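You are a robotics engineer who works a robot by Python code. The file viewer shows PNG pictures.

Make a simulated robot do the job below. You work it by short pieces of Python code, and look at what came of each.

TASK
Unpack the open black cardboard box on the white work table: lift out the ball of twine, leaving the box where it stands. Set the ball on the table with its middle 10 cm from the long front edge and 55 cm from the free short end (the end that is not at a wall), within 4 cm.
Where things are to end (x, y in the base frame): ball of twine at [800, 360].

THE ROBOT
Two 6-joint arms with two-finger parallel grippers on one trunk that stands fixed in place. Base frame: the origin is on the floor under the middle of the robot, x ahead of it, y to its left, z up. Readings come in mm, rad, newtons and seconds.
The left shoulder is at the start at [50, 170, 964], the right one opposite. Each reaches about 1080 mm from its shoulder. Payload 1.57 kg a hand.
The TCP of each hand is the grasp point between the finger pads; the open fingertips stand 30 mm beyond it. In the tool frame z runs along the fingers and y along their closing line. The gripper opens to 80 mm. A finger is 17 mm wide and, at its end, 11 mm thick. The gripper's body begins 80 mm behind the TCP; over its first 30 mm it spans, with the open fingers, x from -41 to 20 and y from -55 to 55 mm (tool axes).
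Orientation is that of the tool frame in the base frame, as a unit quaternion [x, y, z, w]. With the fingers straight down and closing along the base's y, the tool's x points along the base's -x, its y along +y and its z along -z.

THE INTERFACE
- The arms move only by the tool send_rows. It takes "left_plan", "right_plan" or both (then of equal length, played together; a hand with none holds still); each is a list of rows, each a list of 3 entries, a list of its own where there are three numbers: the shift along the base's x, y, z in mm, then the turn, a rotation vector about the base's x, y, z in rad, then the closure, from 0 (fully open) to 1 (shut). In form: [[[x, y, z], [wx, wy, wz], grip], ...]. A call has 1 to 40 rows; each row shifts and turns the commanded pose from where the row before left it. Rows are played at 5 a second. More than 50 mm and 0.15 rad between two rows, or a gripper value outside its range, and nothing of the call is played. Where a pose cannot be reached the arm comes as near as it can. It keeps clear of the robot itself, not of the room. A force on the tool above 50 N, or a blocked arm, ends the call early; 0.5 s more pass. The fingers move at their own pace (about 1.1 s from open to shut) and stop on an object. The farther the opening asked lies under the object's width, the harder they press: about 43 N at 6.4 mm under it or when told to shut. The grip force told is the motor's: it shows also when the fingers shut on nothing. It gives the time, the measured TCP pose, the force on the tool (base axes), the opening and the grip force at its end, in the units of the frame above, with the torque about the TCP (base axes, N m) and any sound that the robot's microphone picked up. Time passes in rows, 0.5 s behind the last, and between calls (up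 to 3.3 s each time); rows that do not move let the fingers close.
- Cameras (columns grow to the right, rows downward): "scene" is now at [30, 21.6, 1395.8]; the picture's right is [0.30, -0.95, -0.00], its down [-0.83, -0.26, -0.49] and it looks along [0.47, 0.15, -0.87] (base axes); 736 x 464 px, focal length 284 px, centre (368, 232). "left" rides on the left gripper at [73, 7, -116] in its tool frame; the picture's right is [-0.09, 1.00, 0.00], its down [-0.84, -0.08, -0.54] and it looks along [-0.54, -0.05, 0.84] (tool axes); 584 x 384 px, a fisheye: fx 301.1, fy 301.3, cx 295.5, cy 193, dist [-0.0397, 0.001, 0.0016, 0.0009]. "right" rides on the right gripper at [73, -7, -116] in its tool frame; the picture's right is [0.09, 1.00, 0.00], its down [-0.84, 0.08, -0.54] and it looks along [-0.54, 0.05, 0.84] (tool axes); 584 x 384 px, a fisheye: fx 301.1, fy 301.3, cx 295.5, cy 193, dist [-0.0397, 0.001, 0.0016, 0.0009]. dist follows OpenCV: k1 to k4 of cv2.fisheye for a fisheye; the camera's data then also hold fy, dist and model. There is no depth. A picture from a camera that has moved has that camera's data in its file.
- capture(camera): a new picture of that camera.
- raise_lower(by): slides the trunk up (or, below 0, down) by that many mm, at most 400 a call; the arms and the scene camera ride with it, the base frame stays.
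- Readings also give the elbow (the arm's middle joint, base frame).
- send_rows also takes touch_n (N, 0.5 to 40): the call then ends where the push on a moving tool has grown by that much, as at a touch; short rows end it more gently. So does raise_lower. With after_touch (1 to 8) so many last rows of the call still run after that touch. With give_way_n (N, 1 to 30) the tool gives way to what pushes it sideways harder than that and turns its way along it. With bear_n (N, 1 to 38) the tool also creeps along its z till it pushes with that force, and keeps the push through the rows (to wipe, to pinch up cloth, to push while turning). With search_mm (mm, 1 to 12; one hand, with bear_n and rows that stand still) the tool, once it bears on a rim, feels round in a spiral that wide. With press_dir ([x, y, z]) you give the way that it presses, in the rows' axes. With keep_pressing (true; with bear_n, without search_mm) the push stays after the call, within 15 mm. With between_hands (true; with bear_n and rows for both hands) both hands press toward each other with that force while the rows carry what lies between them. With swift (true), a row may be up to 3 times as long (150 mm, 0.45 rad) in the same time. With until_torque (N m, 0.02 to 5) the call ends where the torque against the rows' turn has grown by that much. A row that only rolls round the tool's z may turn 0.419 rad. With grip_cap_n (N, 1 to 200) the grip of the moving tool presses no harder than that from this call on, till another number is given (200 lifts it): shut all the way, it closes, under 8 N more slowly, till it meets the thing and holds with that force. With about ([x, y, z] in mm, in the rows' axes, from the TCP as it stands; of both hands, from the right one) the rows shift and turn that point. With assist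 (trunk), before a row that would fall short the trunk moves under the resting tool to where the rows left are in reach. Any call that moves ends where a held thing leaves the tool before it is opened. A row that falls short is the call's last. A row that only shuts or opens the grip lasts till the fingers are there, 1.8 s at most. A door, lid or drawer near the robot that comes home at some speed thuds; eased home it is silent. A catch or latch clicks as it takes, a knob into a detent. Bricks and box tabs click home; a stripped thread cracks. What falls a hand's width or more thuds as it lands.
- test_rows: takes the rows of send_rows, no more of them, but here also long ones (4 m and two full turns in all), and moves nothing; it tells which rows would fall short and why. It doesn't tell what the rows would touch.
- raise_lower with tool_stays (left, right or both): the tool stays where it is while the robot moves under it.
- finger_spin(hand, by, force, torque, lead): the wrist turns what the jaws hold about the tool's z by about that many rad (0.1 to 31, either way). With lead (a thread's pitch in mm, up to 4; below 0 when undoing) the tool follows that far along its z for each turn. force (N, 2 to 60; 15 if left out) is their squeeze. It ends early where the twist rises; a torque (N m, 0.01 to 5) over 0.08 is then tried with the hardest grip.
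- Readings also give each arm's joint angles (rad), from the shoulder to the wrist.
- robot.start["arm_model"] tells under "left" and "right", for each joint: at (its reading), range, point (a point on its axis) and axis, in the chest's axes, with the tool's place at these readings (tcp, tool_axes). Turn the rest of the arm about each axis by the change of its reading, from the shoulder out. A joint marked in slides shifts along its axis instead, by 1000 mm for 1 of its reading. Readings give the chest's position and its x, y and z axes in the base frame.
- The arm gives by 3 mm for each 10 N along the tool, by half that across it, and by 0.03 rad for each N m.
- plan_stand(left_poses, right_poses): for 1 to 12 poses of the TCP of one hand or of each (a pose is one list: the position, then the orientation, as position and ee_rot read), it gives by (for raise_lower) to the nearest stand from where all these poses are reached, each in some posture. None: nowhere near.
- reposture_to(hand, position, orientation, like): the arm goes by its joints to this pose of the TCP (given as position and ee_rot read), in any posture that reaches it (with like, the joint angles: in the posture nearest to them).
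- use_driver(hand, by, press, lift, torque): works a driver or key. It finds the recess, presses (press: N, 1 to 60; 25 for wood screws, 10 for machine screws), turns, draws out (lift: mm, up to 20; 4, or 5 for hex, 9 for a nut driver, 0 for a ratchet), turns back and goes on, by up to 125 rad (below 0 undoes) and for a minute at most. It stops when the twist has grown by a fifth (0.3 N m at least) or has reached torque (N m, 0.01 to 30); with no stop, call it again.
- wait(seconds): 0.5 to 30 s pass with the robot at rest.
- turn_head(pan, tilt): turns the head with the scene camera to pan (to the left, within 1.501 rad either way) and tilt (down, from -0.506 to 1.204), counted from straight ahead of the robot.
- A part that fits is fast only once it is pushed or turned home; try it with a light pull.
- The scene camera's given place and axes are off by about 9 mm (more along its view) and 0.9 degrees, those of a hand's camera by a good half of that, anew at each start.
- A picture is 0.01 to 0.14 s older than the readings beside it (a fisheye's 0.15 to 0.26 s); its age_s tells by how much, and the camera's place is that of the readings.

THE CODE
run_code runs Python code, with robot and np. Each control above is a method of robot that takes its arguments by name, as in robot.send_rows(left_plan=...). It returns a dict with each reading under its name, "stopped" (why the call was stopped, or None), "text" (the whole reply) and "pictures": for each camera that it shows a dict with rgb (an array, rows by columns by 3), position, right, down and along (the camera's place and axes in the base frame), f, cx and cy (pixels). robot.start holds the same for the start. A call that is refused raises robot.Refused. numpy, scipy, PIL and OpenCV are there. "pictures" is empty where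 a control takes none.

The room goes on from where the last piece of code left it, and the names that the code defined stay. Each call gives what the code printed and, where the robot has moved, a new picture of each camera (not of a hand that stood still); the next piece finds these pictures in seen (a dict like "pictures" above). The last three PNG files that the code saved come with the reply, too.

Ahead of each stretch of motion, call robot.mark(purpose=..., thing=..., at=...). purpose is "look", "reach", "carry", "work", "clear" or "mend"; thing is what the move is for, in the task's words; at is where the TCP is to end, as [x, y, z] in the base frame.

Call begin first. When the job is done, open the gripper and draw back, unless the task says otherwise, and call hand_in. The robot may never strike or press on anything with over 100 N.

Request:
begin()

```text
The code runs in /workdir/runs/start0.
t: 0.0
left_position: [793.6, 171.1, 742.4]
left_ee_rot: [0.0, 1.0, 0.001, 0.001]
left_contact_force: [0.3, 0.4, -0.3]
left_wrist_torque: [0.01, -0.03, 0.01]
left_opening: 80.0
left_gripper_force: 0.1
left_joint angles: [0.0, 0.0, 0.157, 0.185, 0.0, -1.571, 0.0]
left_elbow: [697.3, 170.3, 963.8]
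right_position: [619.9, -188.6, 742.2]
right_ee_rot: [0.0, 1.0, 0.0, 0.0]
right_contact_force: [0.0, 0.1, 0.2]
right_wrist_torque: [-0.05, 0.0, 0.01]
right_opening: 80.0
right_gripper_force: 0.0
right_joint angles: [0.033, 0.0, 0.086, 0.086, 0.0, -1.569, -0.033]
right_elbow: [516.5, -186.0, 963.7]
trunk travel left (down, up): [-469.0, 501.0]
chest position: [0.9, 0.6, 961.9]
chest axes: [[1.0, 0.0, -0.0007], [0.0, 1.0, 0.0], [0.0007, 0.0, 1.0]]
head pan, tilt: [0.304, 1.056]
at 0 s; pictures: scene, right, left
```

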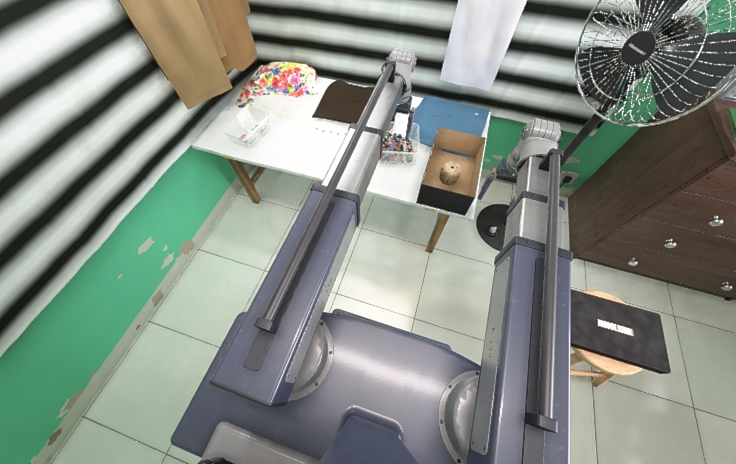

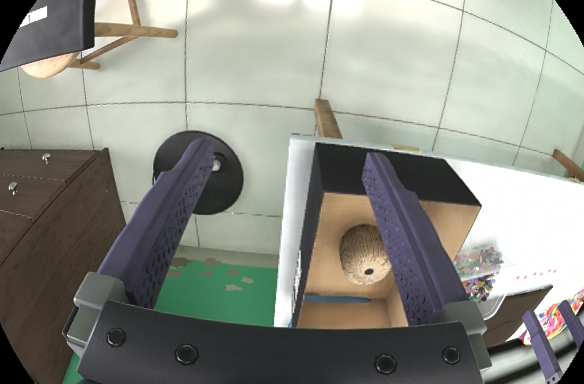

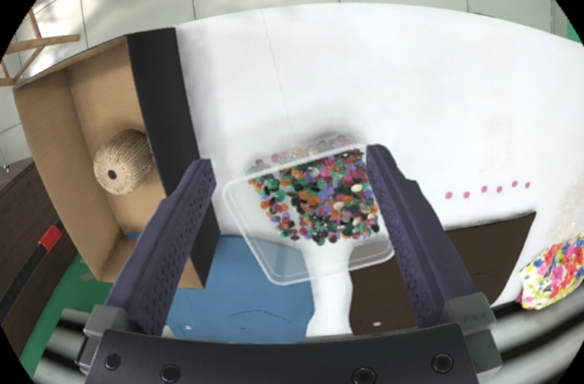

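```python
import cv2
from PIL import Image
S=robot.start
print(S.keys())
for k,p in S['pictures'].items():
    print(k,{a:(b if a!='rgb' else b.shape) for a,b in p.items()})
print(S['arm_model'])
P0=S['pictures']
def save(p,name,box=None,s=3):
    im=Image.fromarray(np.asarray(p['rgb']).astype('uint8'))
    if box: im=im.crop(box)
    im=im.resize((int(im.width*s),int(im.height*s)),Image.BICUBIC); im.save(name)
save(P0['scene'],'a.png',(170,40,530,260),4)
save(P0['right'],'b.png',(260,110,584,384),4)
save(P0['left'],'c.png',None,2.5)
```

```text
dict_keys(['stopped', 'text', 't', 'left_position', 'left_ee_rot', 'left_contact_force', 'left_wrist_torque', 'left_opening', 'left_gripper_force', 'left_joint angles', 'left_elbow', 'right_position', 'right_ee_rot', 'right_contact_force', 'right_wrist_torque', 'right_opening', 'right_gripper_force', 'right_joint angles', 'right_elbow', 'trunk travel left (down, up)', 'chest position', 'chest axes', 'head pan, tilt', 'pictures', 'arm_model'])
scene {'position': array([  30. ,   21.6, 1395.8]), 'right': array([ 2.991e-01, -9.542e-01, -2.000e-04]), 'down': array([-0.8312, -0.2604, -0.4912]), 'along': array([ 0.4686,  0.1471, -0.8711]), 'f': 283.6, 'cx': 368.0, 'cy': 232.0, 'age_s': 0.026, 'rgb': (464, 736, 3)}
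right {'position': array([ 545.7, -194.4,  860.5]), 'right': array([-9.090e-02,  9.959e-01, -9.000e-04]), 'down': array([0.8364, 0.0769, 0.5428]), 'along': array([ 0.5406,  0.0486, -0.8399]), 'f': 301.1, 'cx': 295.5, 'cy': 193.0, 'fy': 301.3, 'dist': array([-0.0397,  0.001 ,  0.0016,  0.0009]), 'model': 'fisheye', 'age_s': 0.17, 'rgb': (384, 584, 3)}
left {'position': array([720.5, 176.3, 859.7]), 'right': array([ 8.95e-02,  9.96e-01, -2.00e-04]), 'down': array([ 0.8361, -0.075 ,  0.5434]), 'along': array([ 0.5412, -0.0489, -0.8395]), 'f': 301.1, 'cx': 295.5, 'cy': 193.0, 'fy': 301.3, 'dist': array([-0.0397,  0.001 ,  0.0016,  0.0009]), 'model': 'fisheye', 'age_s': 0.218, 'rgb': (384, 584, 3)}
{'left': {'at': [0.0, 0.0, 0.15673, 0.1857, 0.0, -1.5708, 0.0], 'range': [[-1.8675, 1.8675], [0.0, 0.0], [0.0, 0.24435], [0.0, 0.24435], [-2.86234, 2.86234], [-2.00713, 2.00713], [-3.00197, 3.00197]], 'point': [[49.4, 170.0, -109.3], [49.3, 170.0, 0.7], [486.1, 170.0, 1.0], [691.9, 170.0, 1.2], [691.9, 170.0, 1.2], [791.9, 170.0, 1.2], [791.9, 170.0, -63.8]], 'axis': [[-0.0007, 0.0, 1.0], [0.0, 0.0, 0.0], [1.0, 0.0, 0.0007], [1.0, 0.0, 0.0007], [-1.0, 0.0, -0.0007], [0.0, -1.0, 0.0], [-0.0007, 0.0, 1.0]], 'slides': [False, False, True, True, False, False, False], 'tcp': [792.0, 170.0, -218.8], 'tool_axes': [[-1.0, 0.0, -0.0007], [0.0, 1.0, 0.0], [0.0007, 0.0, -1.0]]}, 'right': {'at': [0.03316, 0.0, 0.08465, 0.08465, -0.00052, -1.56923, -0.03281], 'range': [[-1.8675, 1.8675], [0.0, 0.0], [0.0, 0.24435], [0.0, 0.24435], [-2.86234, 2.86234], [-2.00713, 2.00713], [-3.00197, 3.00197]], 'point': [[49.4, -170.0, -109.3], [49.3, -170.0, 0.7], [413.8, -182.1, 1.0], [518.4, -185.5, 1.0], [518.4, -185.5, 1.0], [618.3, -188.8, 1.1], [618.5, -188.9, -63.9]], 'axis': [[0.0007, 0.0, -1.0], [0.0,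 0.0, 0.0], [0.9995, -0.0331, 0.0007], [0.9995, -0.0331, 0.0007], [0.9995, -0.0331, 0.0007], [-0.0331, -0.9995, 0.0005], [0.0022, -0.0006, -1.0]], 'slides': [False, False, True, True, False, False, False], 'tcp': [618.8, -189.0, -218.9], 'tool_axes': [[-1.0, 0.0004, -0.0022], [0.0004, 1.0, -0.0006], [0.0022, -0.0006, -1.0]]}}
at 0 s; pictures: a.png, b.png, c.png
```

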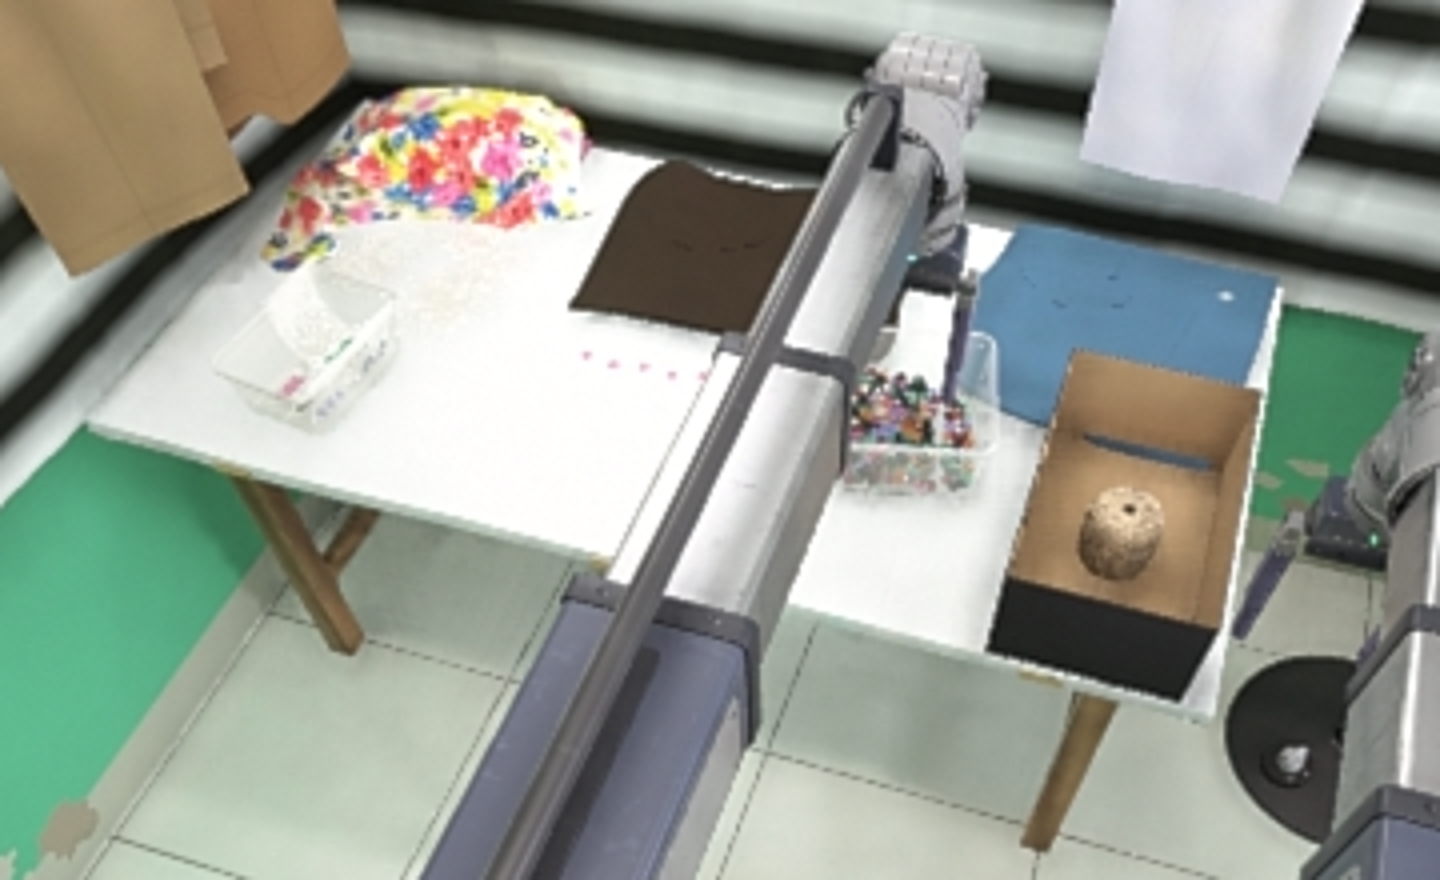

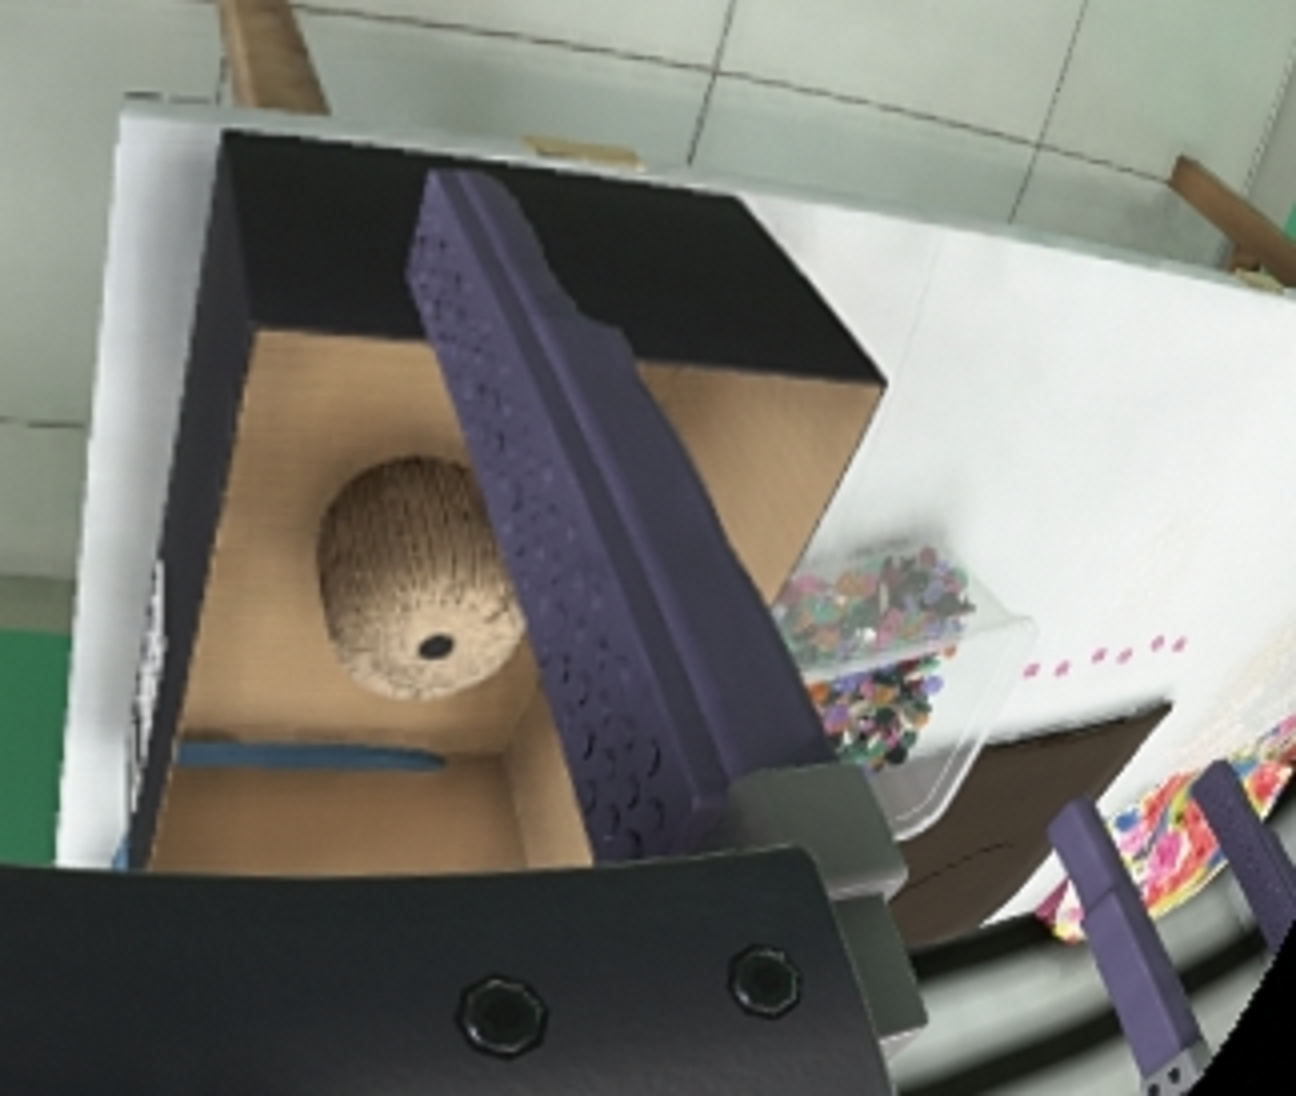

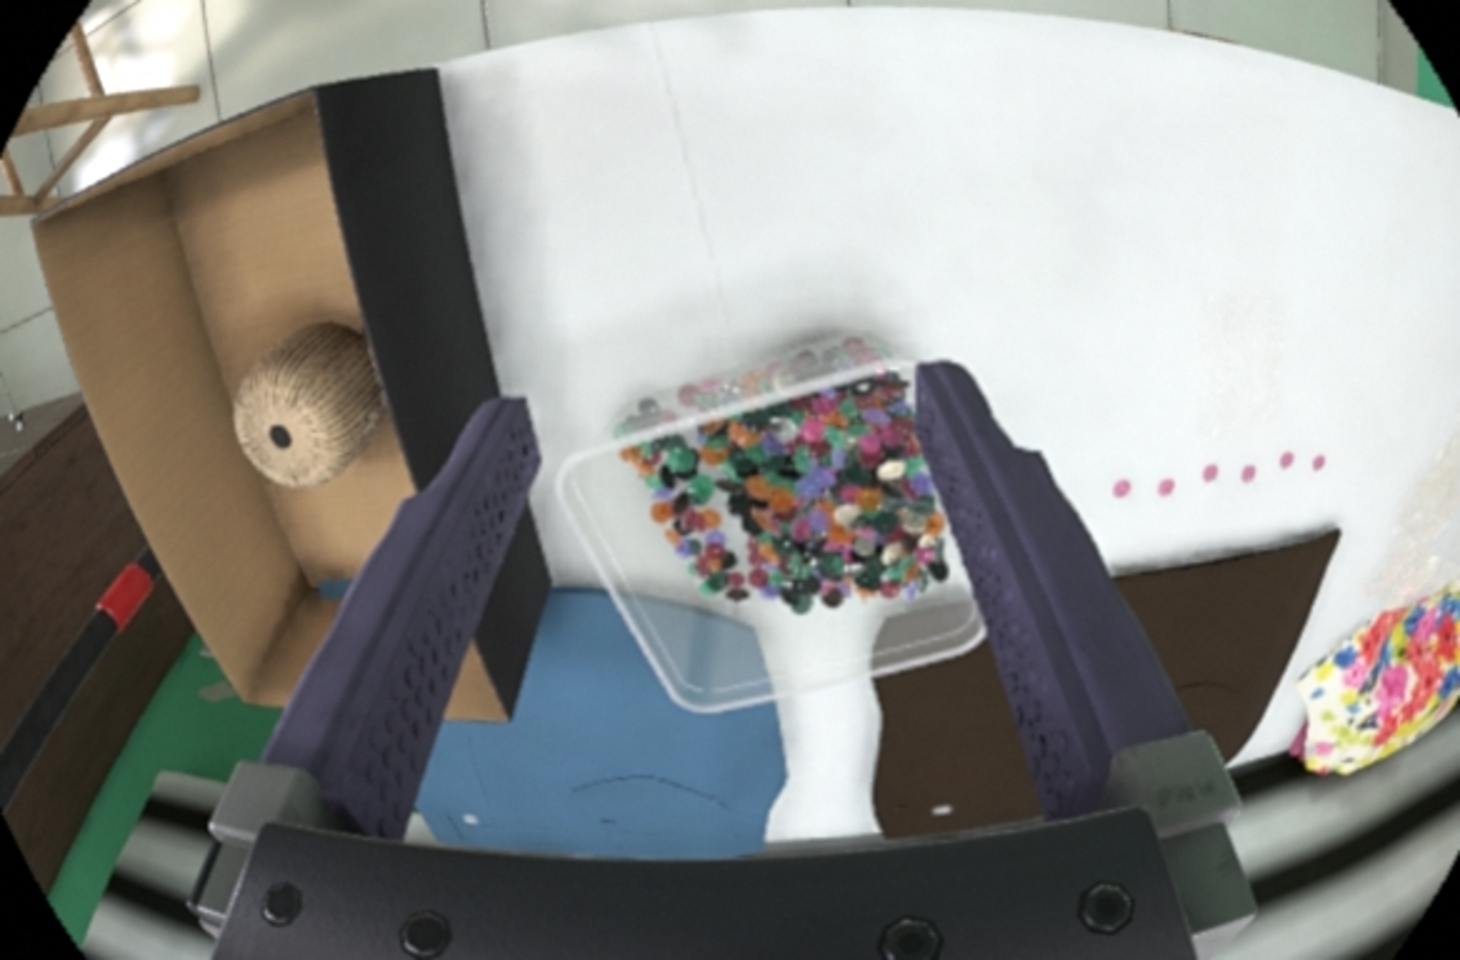

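```python
def ray(p,u,v):
    if p.get('model')=='fisheye':
        K=np.array([[p['f'],0,p['cx']],[0,p['fy'],p['cy']],[0,0,1.]])
        xd=(u-p['cx'])/p['f']; yd=(v-p['cy'])/p['fy']; td=np.hypot(xd,yd); t=td; k=p['dist']
        for i in range(30): t=td/(1+k[0]*t**2+k[1]*t**4+k[2]*t**6+k[3]*t**8)
        d=np.array([xd/td*np.sin(t),yd/td*np.sin(t),np.cos(t)])
    else: d=np.array([(u-p['cx'])/p['f'],(v-p['cy'])/p['f'],1])
    d=d[0]*p['right']+d[1]*p['down']+d[2]*p['along']
    return np.array(p['position'],float),d/np.linalg.norm(d)
def proj(p,X):
    d=np.array(X,float)-p['position']; x,y,z=d@p['right'],d@p['down'],d@p['along']
    if p.get('model')=='fisheye':
        r=np.hypot(x,y); t=np.arctan2(r,z);k=p['dist']; td=t*(1+k[0]*t**2+k[1]*t**4+k[2]*t**6+k[3]*t**8)
        return np.array([p['cx']+p['f']*td*x/r,p['cy']+p['fy']*td*y/r])
    return np.array([p['cx']+p['f']*x/z,p['cy']+p['f']*y/z])
def tri(rs):
    A=np.zeros((3,3));b=np.zeros(3)
    for o,d in rs:
        M=np.eye(3)-np.outer(d,d);A+=M;b+=M@o
    X=np.linalg.solve(A,b)
    return X.round(1),[round(float(np.linalg.norm(np.cross(X-o,d))),1) for o,d in rs]
def onz(r,z):
    o,d=r; return (o+d*(z-o[2])/d[2]).round(1)
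sc=lambda u,v:ray(P0['scene'],170+u/4-.5,40+v/4-.5)
ri=lambda u,v:ray(P0['right'],260+u/4-.5,110+v/4-.5)
le=lambda u,v:ray(P0['left'],u/2.5-.5,v/2.5-.5)
print('hole',tri([sc(1130,509),ri(435,647),le(280,436)]),tri([ri(435,647),le(280,436)]))
print('box top near right',tri([sc(1217,627),ri(256,330),le(34,221)]),tri([ri(256,330),le(34,221)]))
print('box top near left',tri([sc(1007,577),ri(886,383),le(314,90)]),tri([ri(886,383),le(314,90)]))
print('box bot near left',tri([sc(987,650),ri(737,197),le(438,68)]),tri([ri(737,197),le(438,68)]))
print('box bot near right',tri([sc(1180,699),ri(224,131)]))
print('box top far left',tri([sc(1073,350),le(510,720)]))
print('box top far right',tri([sc(1260,390),le(246,702)]))
print('brown corner',tri([sc(570,306),ri(1171,703),le(1340,529)]),tri([ri(1171,703),le(1340,529)]))
print('dot',tri([sc(587,355),ri(1180,645),le(1319,462)]),tri([ri(1180,645),le(1319,462)]))
print('table corner',tri([sc(1215,714),ri(120,135)]))
```

```text
hole (array([849.3, -62.7, 575.8]), [7.3, 2.1, 5.3]) (array([851.2, -63.5, 579.1]), [1.7, 1.7])
box top near right (array([ 697.6, -152.4,  615.5]), [6.6, 2.1, 4.6]) (array([ 699. , -154.1,  618.5]), [1.1, 1.1])
box top near left (array([697.4,  32.7, 616.4]), [6.3, 3.3, 5.1]) (array([699.5,  32.4, 620.7]), [2.2, 2.2])
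box bot near left (array([698. ,  34.1, 500.4]), [3.4, 1.9, 3.7]) (array([698.9,  33.5, 503.8]), [2.0, 2.0])
box bot near right (array([ 703.1, -153.1,  486.6]), [0.3, 0.3])
box top far left (array([1001.8,   31.5,  617.6]), [7.7, 7.7])
box top far right (array([ 999.9, -153.4,  617.5]), [7.4, 7.4])
brown corner (array([1022.3,  607.8,  512.9]), [3.8, 2.0, 5.5]) (array([1038.7,  633.1,  499.8]), [0.2, 0.2])
dot (array([962. , 562.3, 505.9]), [5.7, 1.0, 5.3]) (array([971.5, 576.8, 499.1]), [0.4, 0.4])
table corner (array([ 715.1, -189.9,  464.2]), [3.0, 3.0])
at 0 s; pictures: none, as the robot has not moved
```

```python
save(P0['scene'],'a.png',(430,152,470,192),20)
save(P0['right'],'b.png',(325,215,405,295),10)
save(P0['left'],'c.png',(85,120,165,200),10)
```

```text
at 0 s; pictures: a.png, b.png, c.png
```

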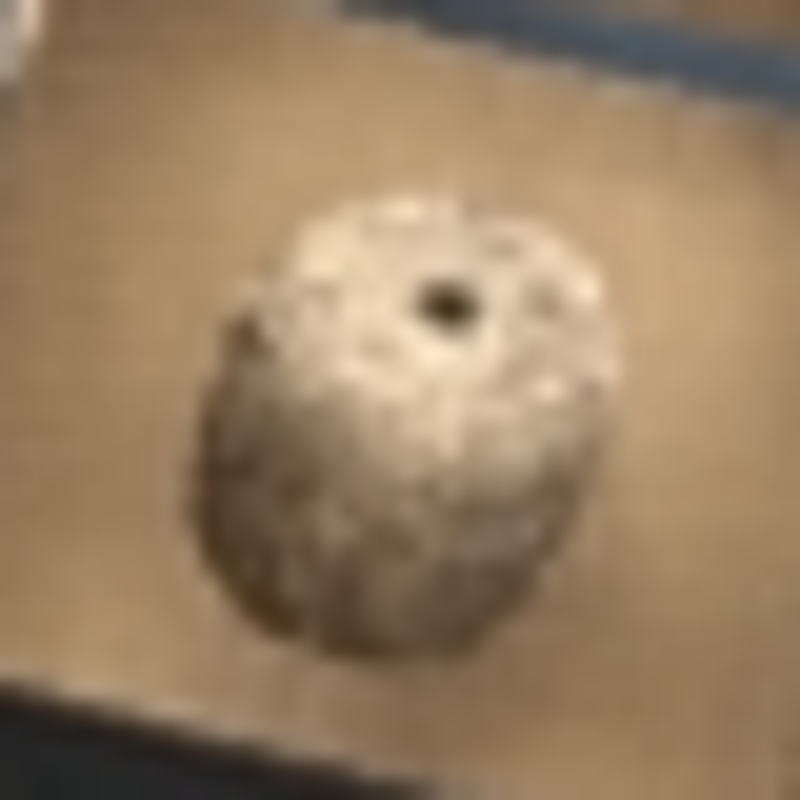

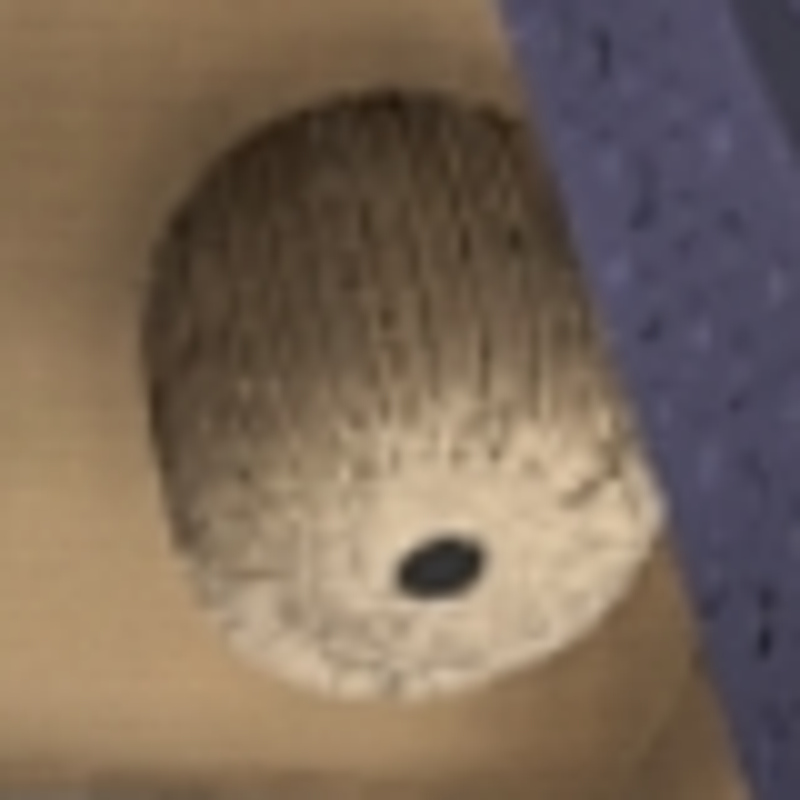

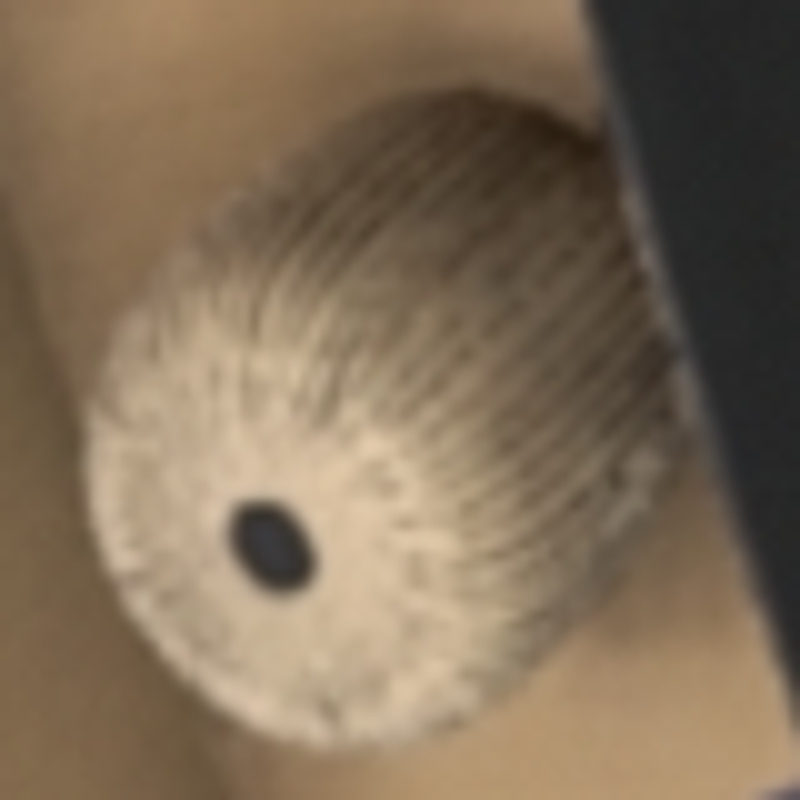

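```python
def axdist(r,c):
    o,d=r; n=np.array([-d[1],d[0]]);n/=np.linalg.norm(n)
    t=((np.array(c)-o[:2])@d[:2])/(d[:2]@d[:2])
    return round(float((o[:2]-c)@n),1), round(float(o[2]+t*d[2]),1)
L=lambda u,v:ray(P0['left'],85+u/10-.5,120+v/10-.5)
R=lambda u,v:ray(P0['right'],325+u/10-.5,215+v/10-.5)
C=lambda u,v:ray(P0['scene'],430+u/20-.5,152+v/20-.5)
print(tri([L(273,550),R(441,567)]))
c=np.array([851,-63.5])
for q in [(273,550),(100,340),(190,230),(280,160),(380,105),(520,690),(600,590),(660,510),(690,430)]: print('L',q,axdist(L(*q),c))
for q in [(441,567),(200,600),(165,500),(145,380),(150,260),(665,510)]: print('R',q,axdist(R(*q),c))
for q in [(447,304),(222,330),(195,430),(187,500),(620,370),(600,450),(560,560)]: print('C',q,axdist(C(*q),c))
for z in (490,500):
    print(z,'front edge',[onz(le(*q),z) for q in [(500,47),(850,7),(1200,38),(1440,107)]])
    print('free end',[onz(ri(*q),z) for q in [(119,145),(90,430),(58,850)]], 'front',[onz(ri(*q),z) for q in [(960,230),(1280,300)]])
    print('scene',[onz(sc(*q),z) for q in [(1215,714),(1281,287),(88,424),(790,603)]])
print('tub rim',tri([sc(995,445),le(570,465)]),tri([ri(1033,622),le(925,362)]),tri([sc(990,335),le(690,705)]))
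q=[0,1,0,0]
for h in ('left','right'):
    try: print(h,robot.plan_stand(**{h+'_poses':[[851,-63,545]+q,[851,-63,700]+q,[800,360,545]+q]})['text'])
    except Exception as e: print(e)
    try: print(h,robot.plan_stand(**{h+'_poses':[[851,-63,545]+q,[800,360,545]+q]})['text'])
    except Exception as e: print(e)
```

```text
(array([851.6, -63. , 579.1]), [2.1, 2.1])
L (273, 550) (1.8, 581.7)
L (100, 340) (-33.5, 584.6)
L (190, 230) (-36.7, 559.2)
L (280, 160) (-36.2, 535.7)
L (380, 105) (-33.2, 509.6)
L (520, 690) (38.6, 570.9)
L (600, 590) (39.0, 545.5)
L (660, 510) (38.7, 523.8)
L (690, 430) (34.7, 504.6)
R (441, 567) (1.5, 577.5)
R (200, 600) (-33.5, 575.4)
R (165, 500) (-36.3, 554.9)
R (145, 380) (-36.6, 529.0)
R (150, 260) (-32.8, 501.6)
R (665, 510) (34.6, 581.1)
C (447, 304) (2.7, 563.9)
C (222, 330) (42.0, 541.6)
C (195, 430) (41.0, 512.5)
C (187, 500) (38.1, 492.1)
C (620, 370) (-32.2, 562.0)
C (600, 450) (-34.6, 540.3)
C (560, 560) (-35.7, 507.9)
490 front edge [array([696.9,  61.3, 490. ]), array([697.9, 230.1, 490. ]), array([697.8, 425.6, 490. ]), array([697.1, 657.2, 490. ])]
free end [array([ 709.8, -188.2,  490. ]), array([ 830.2, -189.8,  490. ]), array([1132.3, -189.7,  490. ])] front [array([701.2, 162.9, 490. ]), array([703.6, 457.3, 490. ])]
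scene [array([ 693.8, -186.1,  490. ]), array([1331. , -185.9,  490. ]), array([ 703.2, 1052. ,  490. ]), array([698.9, 235.7, 490. ])]
500 front edge [array([697.5,  64.4, 500. ]), array([698.5, 228.7, 500. ]), array([698.4, 418.9, 500. ]), array([697.7, 644.2, 500. ])]
free end [array([ 705.4, -188.3,  500. ]), array([ 822.5, -189.9,  500. ]), array([1116.5, -189.8,  500. ])] front [array([697. , 153.3, 500. ]), array([699.3, 439.7, 500. ])]
scene [array([ 686.5, -183.8,  500. ]), array([1316.7, -183.6,  500. ]), array([ 695.8, 1040.6,  500. ]), array([691.6, 233.3, 500. ])]
tub rim (array([891.9,  81.4, 567. ]), [0.1, 0.1]) (array([847.4, 242.1, 578.9]), [1.1, 1.1]) (array([1040. ,  119.5,  580.3]), [5.0, 5.0])
left by: None
left by: None
right by: None
right by: None
at 0 s; pictures: scene
```

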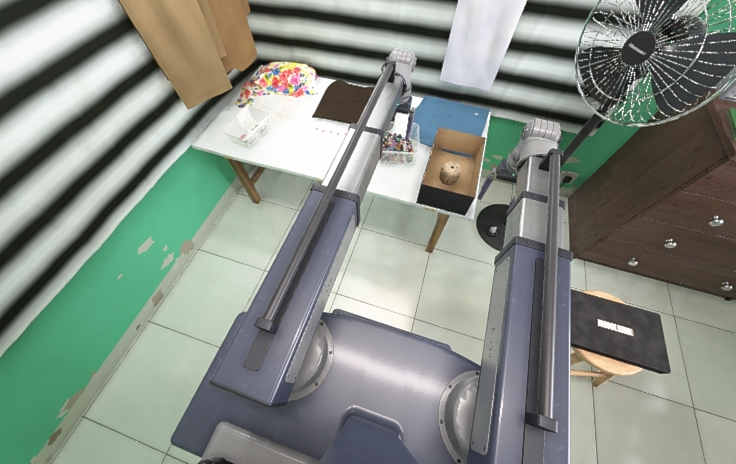

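```python
def rows(d,g,n=None,step=35,w=(0,0,0)):
    d=np.array(d,float); w=np.array(w,float)
    if n is None: n=max(2,int(np.ceil(np.linalg.norm(d)*1.5/step)))
    t=np.linspace(0,1,n+1); s=np.diff(3*t**2-2*t**3)
    return [[(d*k).tolist(),(w*k).tolist(),g] for k in s]
print(robot.test_rows(left_plan=[[[57.5,-234,0],[0,0,0],0]])['text'])
print(robot.test_rows(left_plan=[[[57.5,-234,0],[0,0,0],0],[[0,0,-20],[0,0,0],0],[[0,0,-20],[0,0,0],0],[[0,0,-40],[0,0,0],0],[[0,0,-115],[0,0,0],0]])['text'])
print(robot.test_rows(left_plan=[[[57.5,-234,0],[0,0,0],0],[[-51,423,0],[0,0,0],0]])['text'])
print(robot.test_rows(left_plan=[[[57.5,-234,0],[0,0,0],0],[[0,0,-100],[0,0,0],0]],right_plan=[[[0,0,0],[0,0,0],0],[[0,0,-100],[0,0,0],0]])['text'])
s=P0['scene']
print('fan base',onz(ray(s,493,229),30),'stool',tri([ray(s,615,328),ray(P0['right'],15,13)]))
```

```text
every row is in reach
left hand would fall short: row 2, 3, 4, 5 (row 2: joint 3 at its end (1 is at the shoulder); short by 21.0 mm and 0.0 rad; no clear posture reaches the last pose from here; with assist the robot looks for a place from which the rows are in reach)
every row is in reach
left hand would fall short: row 2 (row 2: joint 3 at its end (1 is at the shoulder); short by 101.0 mm and 0.0 rad; the last pose is in reach with the trunk moved by -100.0 mm; with assist the robot looks for a place from which the rows are in reach)
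right hand would fall short: row 2 (row 2: the arm can't take that pose from this posture; short by 100.0 mm and 0.0 rad; the last pose is in reach with the trunk moved by -100.0 mm; with assist the robot looks for a place from which the rows are in reach)
fan base [ 990.8 -405.4   30. ] stool (array([ 452.7, -701.9,  450.2]), [18.7, 18.7])
at 0 s; pictures: scene
```

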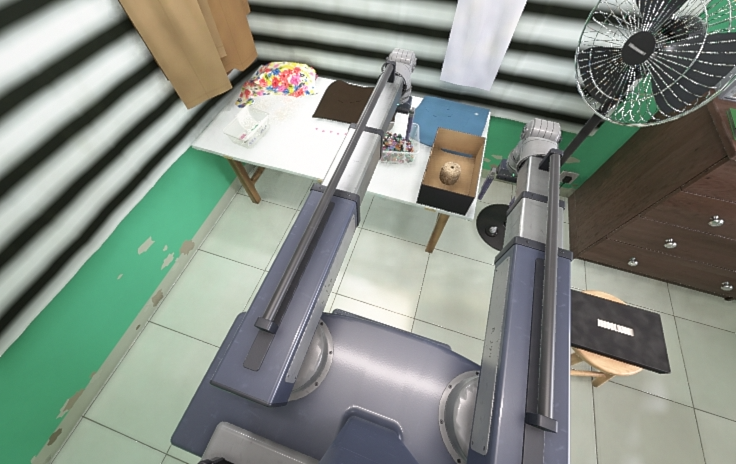

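```python
robot.mark(purpose="reach",thing="ball of twine",at=[851,-63,546])
def show(r):
    print({k:r[k] for k in ('t','stopped','left_position','left_ee_rot','left_contact_force','left_wrist_torque','left_opening','left_gripper_force','right_position','right_contact_force')})
r=robot.send_rows(left_plan=rows([851-793.6,-63-171.1,0],0,step=45))
print(r['text'])
P1=robot.capture(camera='left')['pictures']['left']
save(P1,'a.png',None,2.5)
```

```text
t: 2.2
left_position: [850.4, -64.0, 741.8]
left_ee_rot: [0.0, 1.0, 0.002, 0.0]
left_contact_force: [-0.7, -0.8, 0.0]
left_wrist_torque: [-0.02, -0.03, 0.0]
left_opening: 80.0
left_gripper_force: 0.1
left_joint angles: [-0.284, 0.0, 0.204, 0.23, 0.0, -1.573, 0.284]
left_elbow: [753.9, -37.0, 965.5]
right_position: [619.7, -188.1, 742.6]
right_ee_rot: [0.0, 1.0, 0.0, 0.0]
right_contact_force: [0.5, 0.1, 0.6]
right_wrist_torque: [0.0, 0.02, 0.01]
right_opening: 80.0
right_gripper_force: 0.1
right_joint angles: [0.033, 0.0, 0.086, 0.086, 0.0, -1.571, -0.033]
right_elbow: [521.5, -186.5, 963.3]
left joints allow a turn about the tool's z of: [3.142, -2.618]
trunk travel left (down, up): [-469.0, 501.0]
chest position: [0.9, 0.2, 961.9]
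chest axes: [[1.0, 0.0, -0.0008], [0.0, 1.0, 0.0004], [0.0008, -0.0004, 1.0]]
head pan, tilt: [0.304, 1.056]
at 2 s; pictures: scene, left, a.png
```

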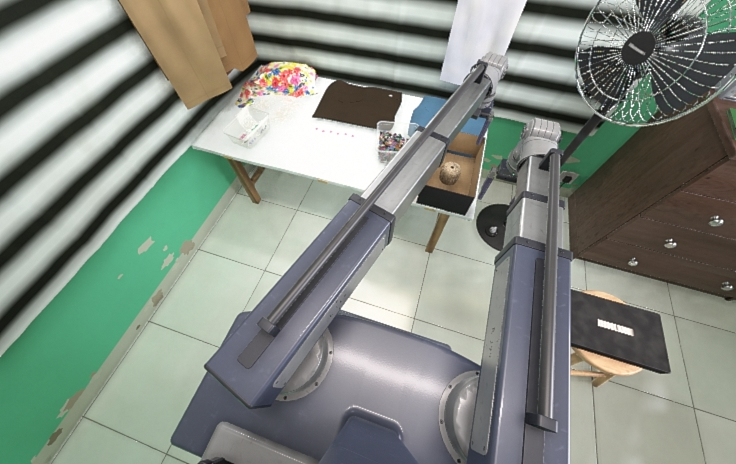

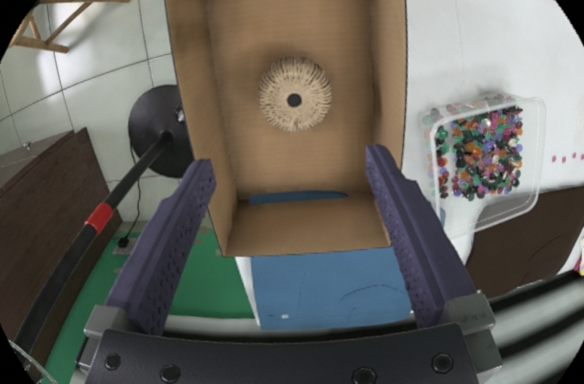

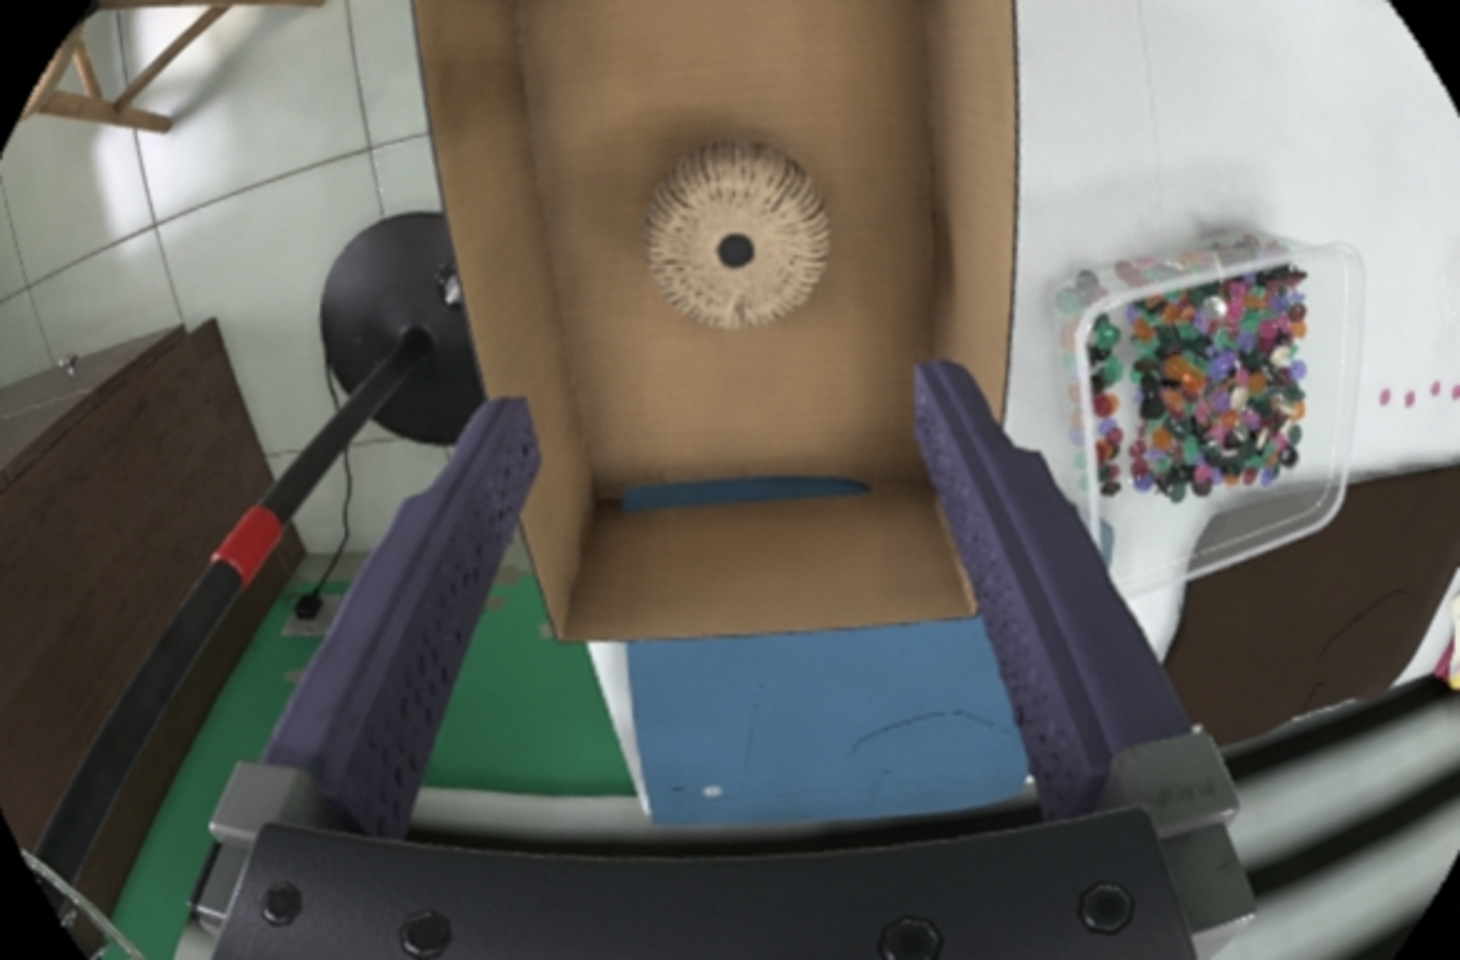

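```python
from scipy.spatial.transform import Rotation as Rot
l1=lambda u,v:ray(P1,u/2.5-.5,v/2.5-.5)
print(tri([l1(735.5,250.5),L(273,550)]),tri([l1(735.5,250.5),L(273,550),R(441,567)]))
print(onz(l1(646,240),550),onz(l1(831,230),550))
Rt=Rot.from_quat(r['left_ee_rot']).as_matrix(); T=np.array(r['left_position'])
def totool(rr,Rt,T): return Rt.T@(rr[0]-T),Rt.T@rr[1]
for q in [(526,398),(541,460),(916,364),(914,430)]:
    print(q,onz(totool(l1(*q),Rt,T),30))
print(totool(l1(526,398),Rt,T))
for q in [(404,836),(1043,815),(326,775),(1098,775)]:
    print(q,[onz(totool(l1(*q),Rt,T),z) for z in (-50,-65,-80)])
im=np.array(Image.open('a.png').convert('RGB'))
for y in (-40,40):
  for x in (-8.5,8.5):
    for z in range(-80,31,5):
        u=(proj(P1,T+Rt@np.array([x,y,z]))+.5)*2.5; cv2.circle(im,tuple(int(round(a)) for a in u),2,(0,255,0),-1)
Image.fromarray(im).save('a.png')
```

```text
(array([852.5, -65.9, 577.9]), [1.7, 1.7]) (array([851.2, -64.3, 579. ]), [2.1, 2.4, 2.5])
[ 849.5 -103.9  550. ] [852.4 -26.7 550. ]
(526, 398) [  7.2 -47.9  30. ]
(541, 460) [ -9. -48.  30.]
(916, 364) [ 7.3 37.9 30. ]
(914, 430) [-9.  37.7 30. ]
(array([  73.7       ,    6.56354935, -115.8746729 ]), array([-0.39287334, -0.32151176,  0.86155716]))
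(404, 836) [array([-43.6, -70.3, -50. ]), array([-16.9, -52.8, -65. ]), array([  9.8, -35.3, -80. ])]
(1043, 815) [array([-43.6,  49.9, -50. ]), array([-16.9,  40. , -65. ]), array([  9.8,  30.2, -80. ])]
(326, 775) [array([-24.2, -78.4, -50. ]), array([ -1.9, -59. , -65. ]), array([ 20.4, -39.7, -80. ])]
(1098, 775) [array([-33.1,  58. , -50. ]), array([ -8.8,  46.3, -65. ]), array([ 15.5,  34.6, -80. ])]
at 2 s; pictures: a.png
```

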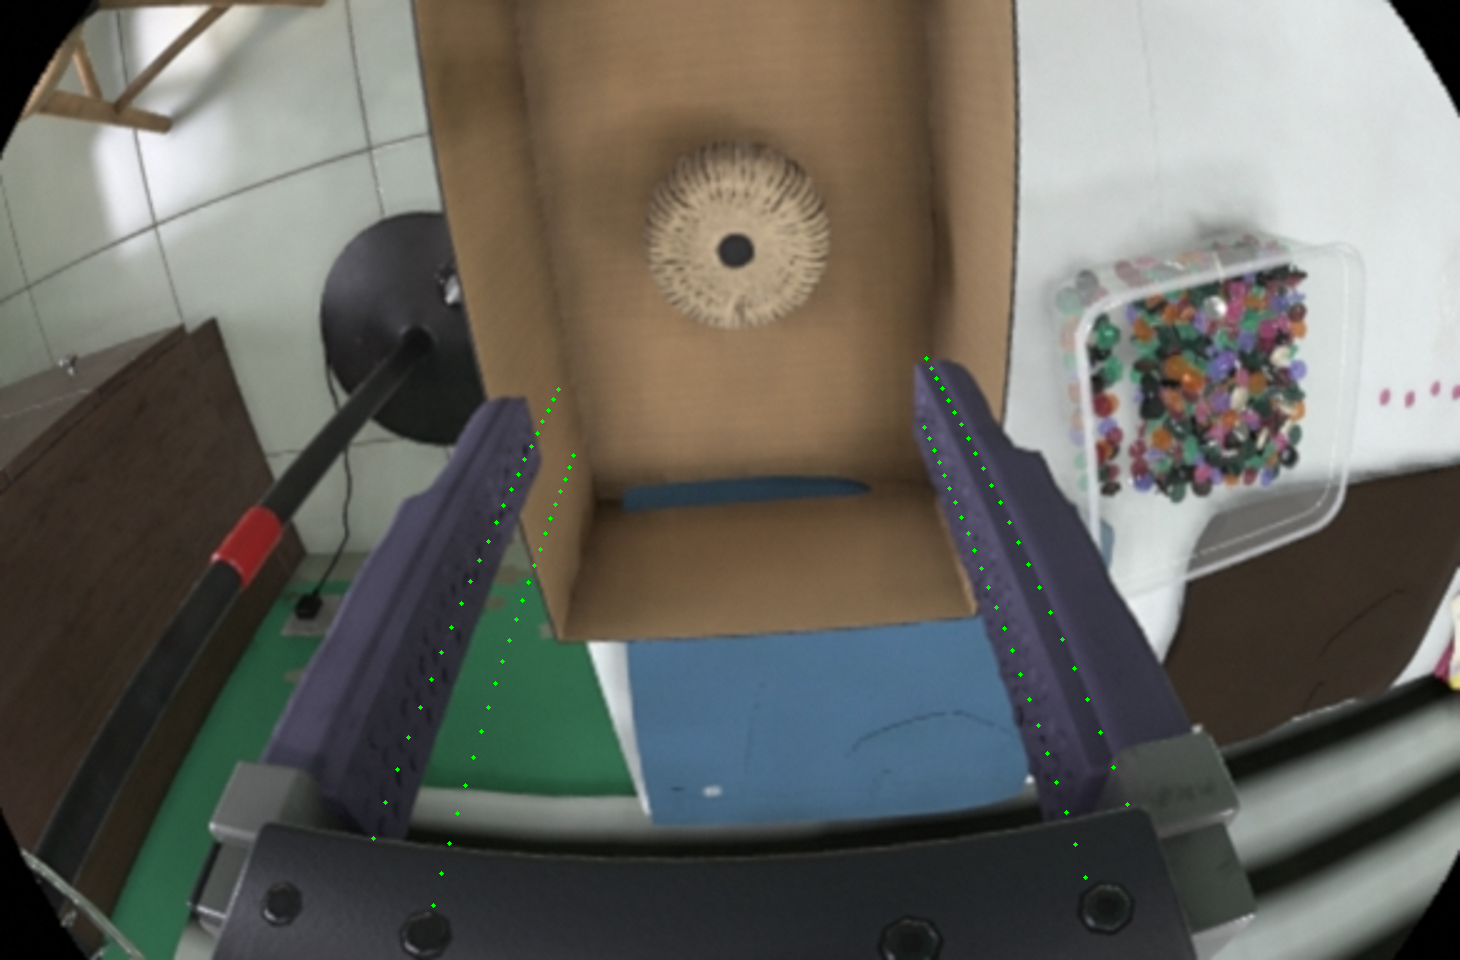

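```python
r=robot.raise_lower(by=-122)
show(r)
P2=robot.capture(camera='left')['pictures']['left']
save(P2,'a.png',None,2.5)
```

```text
{'t': 4.2, 'stopped': None, 'left_position': [850.5, -63.9, 620.3], 'left_ee_rot': [0.0, 1.0, 0.001, 0.0], 'left_contact_force': [0.0, 0.0, -0.5], 'left_wrist_torque': [-0.01, 0.0, 0.0], 'left_opening': 80.0, 'left_gripper_force': 0.1, 'right_position': [619.7, -189.9, 619.9], 'right_contact_force': [0.1, 0.1, 0.5]}
at 4 s; pictures: scene, right, left, a.png
```

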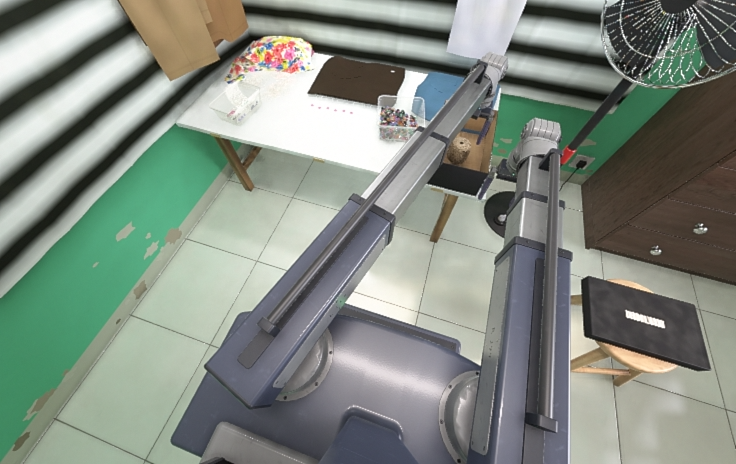

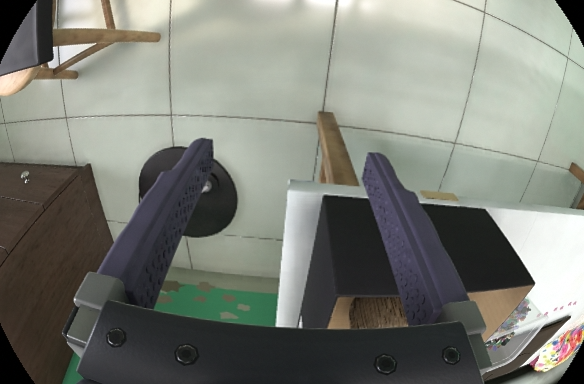

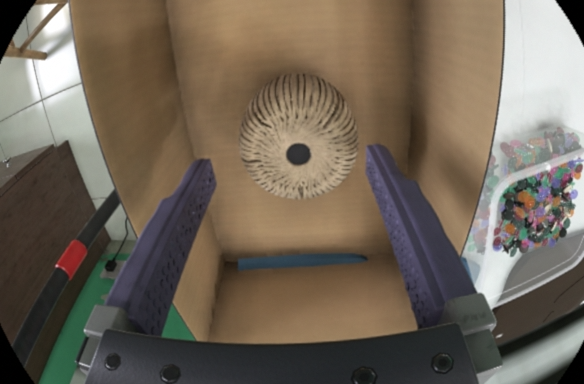

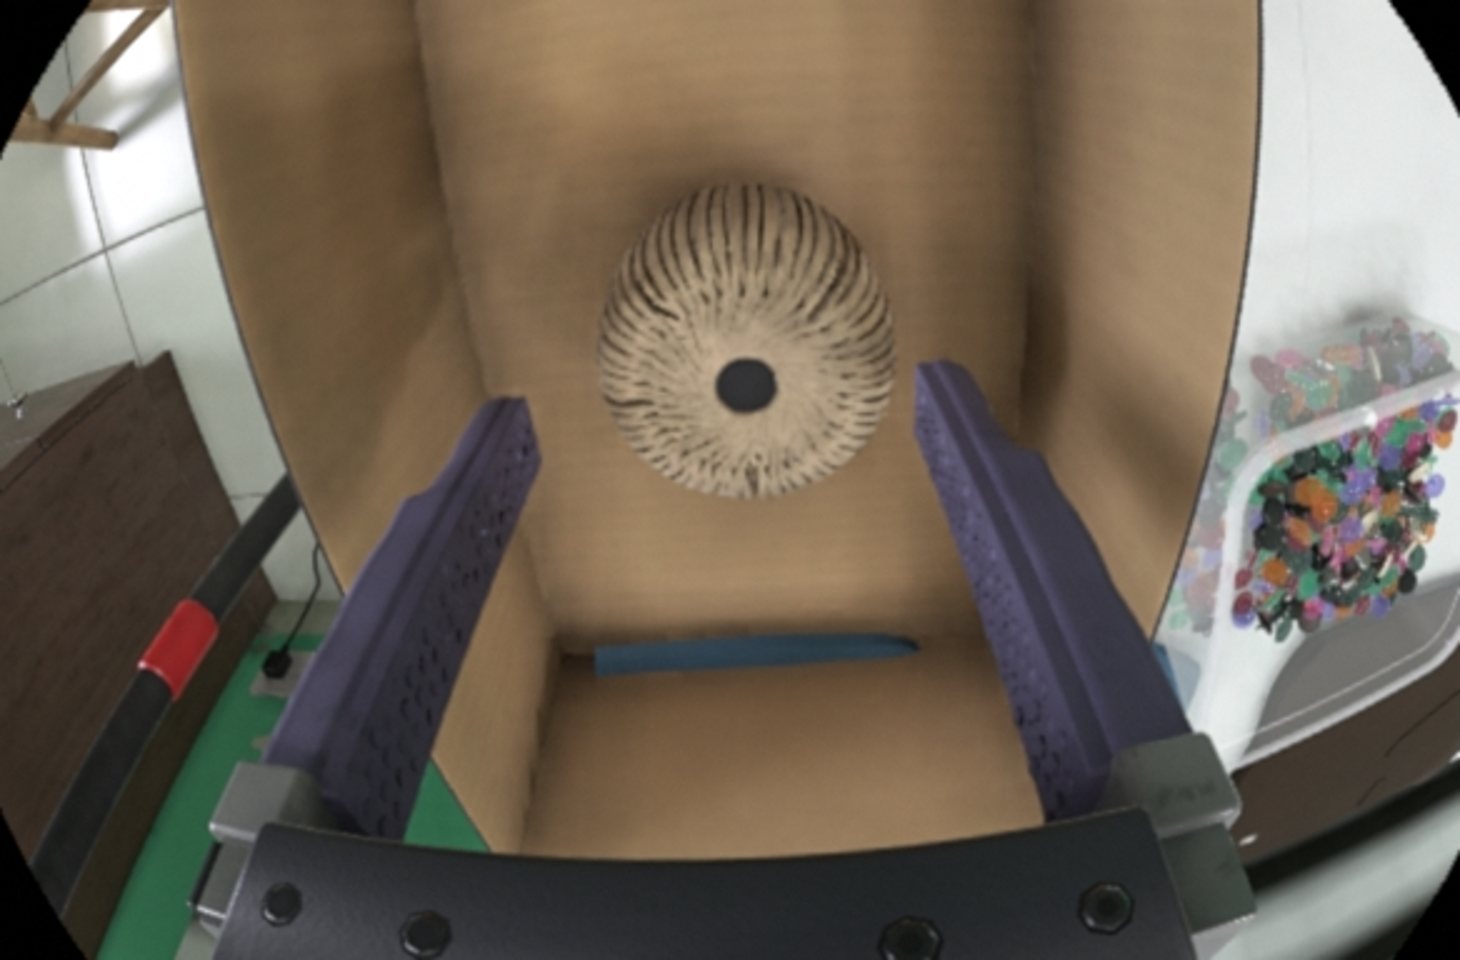

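```python
l2=lambda u,v:ray(P2,u/2.5-.5,v/2.5-.5)
print(tri([l1(735.5,250.5),l2(746,385)]),tri([l1(735.5,250.5),l2(746,385),L(273,550)]))
print(onz(l2(746,385),578),onz(l1(735.5,250.5),578))
for z in (545,555,565): print(onz(l2(598,365),z),onz(l2(896,345),z))
Rt=Rot.from_quat(r['left_ee_rot']).as_matrix(); T=np.array(r['left_position'])
for q in [(526,398),(541,460),(916,364),(914,430)]:
    print(q,onz(l2(*q),T[2]-30))
```

```text
(array([850.3, -64.1, 580.2]), [2.1, 2.1]) (array([851.4, -64. , 579.7]), [2.5, 2.2, 1.9])
[851.3 -62.1 578. ] [850.8 -66.3 578. ]
[ 856.3 -104.1  545. ] [857.9 -20.4 545. ]
[ 852.1 -101.6  555. ] [853.6 -22.3 555. ]
[848.  -99.1 565. ] [849.4 -24.1 565. ]
(526, 398) [ 843.4 -110.8  590.3]
(541, 460) [ 859.6 -111.   590.3]
(916, 364) [843.4 -24.5 590.3]
(914, 430) [859.8 -24.7 590.3]
at 4 s; pictures: none, as the robot has not moved
```

```python
robot.mark(purpose="reach",thing="ball of twine",at=[850.5,-58.4,548])
r=robot.send_rows(left_plan=rows([0,5.5,0],0,n=2))
show(r)
P3=robot.capture(camera='left')['pictures']['left']
save(P3,'a.png',None,2.5)
def hole(p,c,rad=25):
    g=np.asarray(p['rgb']).astype(float); m=((g[...,0]-g[...,2])<22)&(g.mean(2)<100)
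    yy,xx=np.mgrid[:g.shape[0],:g.shape[1]]; m&=np.hypot(xx-c[0],yy-c[1])<rad
    return xx[m].mean(),yy[m].mean()
h=hole(P3,(290,154)); print(h,onz(ray(P3,*h),578))
print(np.mean([onz(ray(P3,q[0]/2.5-.5,q[1]/2.5-.5),r['left_position'][2]-30) for q in [(526,398),(541,460),(916,364),(914,430)]],0))
```

```text
{'t': 5.1, 'stopped': None, 'left_position': [849.7, -59.3, 620.0], 'left_ee_rot': [0.0, 1.0, 0.001, 0.0], 'left_contact_force': [0.7, 0.5, 0.8], 'left_wrist_torque': [0.04, -0.01, 0.04], 'left_opening': 80.0, 'left_gripper_force': 0.0, 'right_position': [619.7, -189.8, 619.9], 'right_contact_force': [-0.6, 0.4, -0.3]}
(np.float64(288.97506234413964), np.float64(153.89027431421445)) [852.1 -62.5 578. ]
[852.775 -62.9   590.   ]
at 5 s; pictures: scene, left, a.png
```

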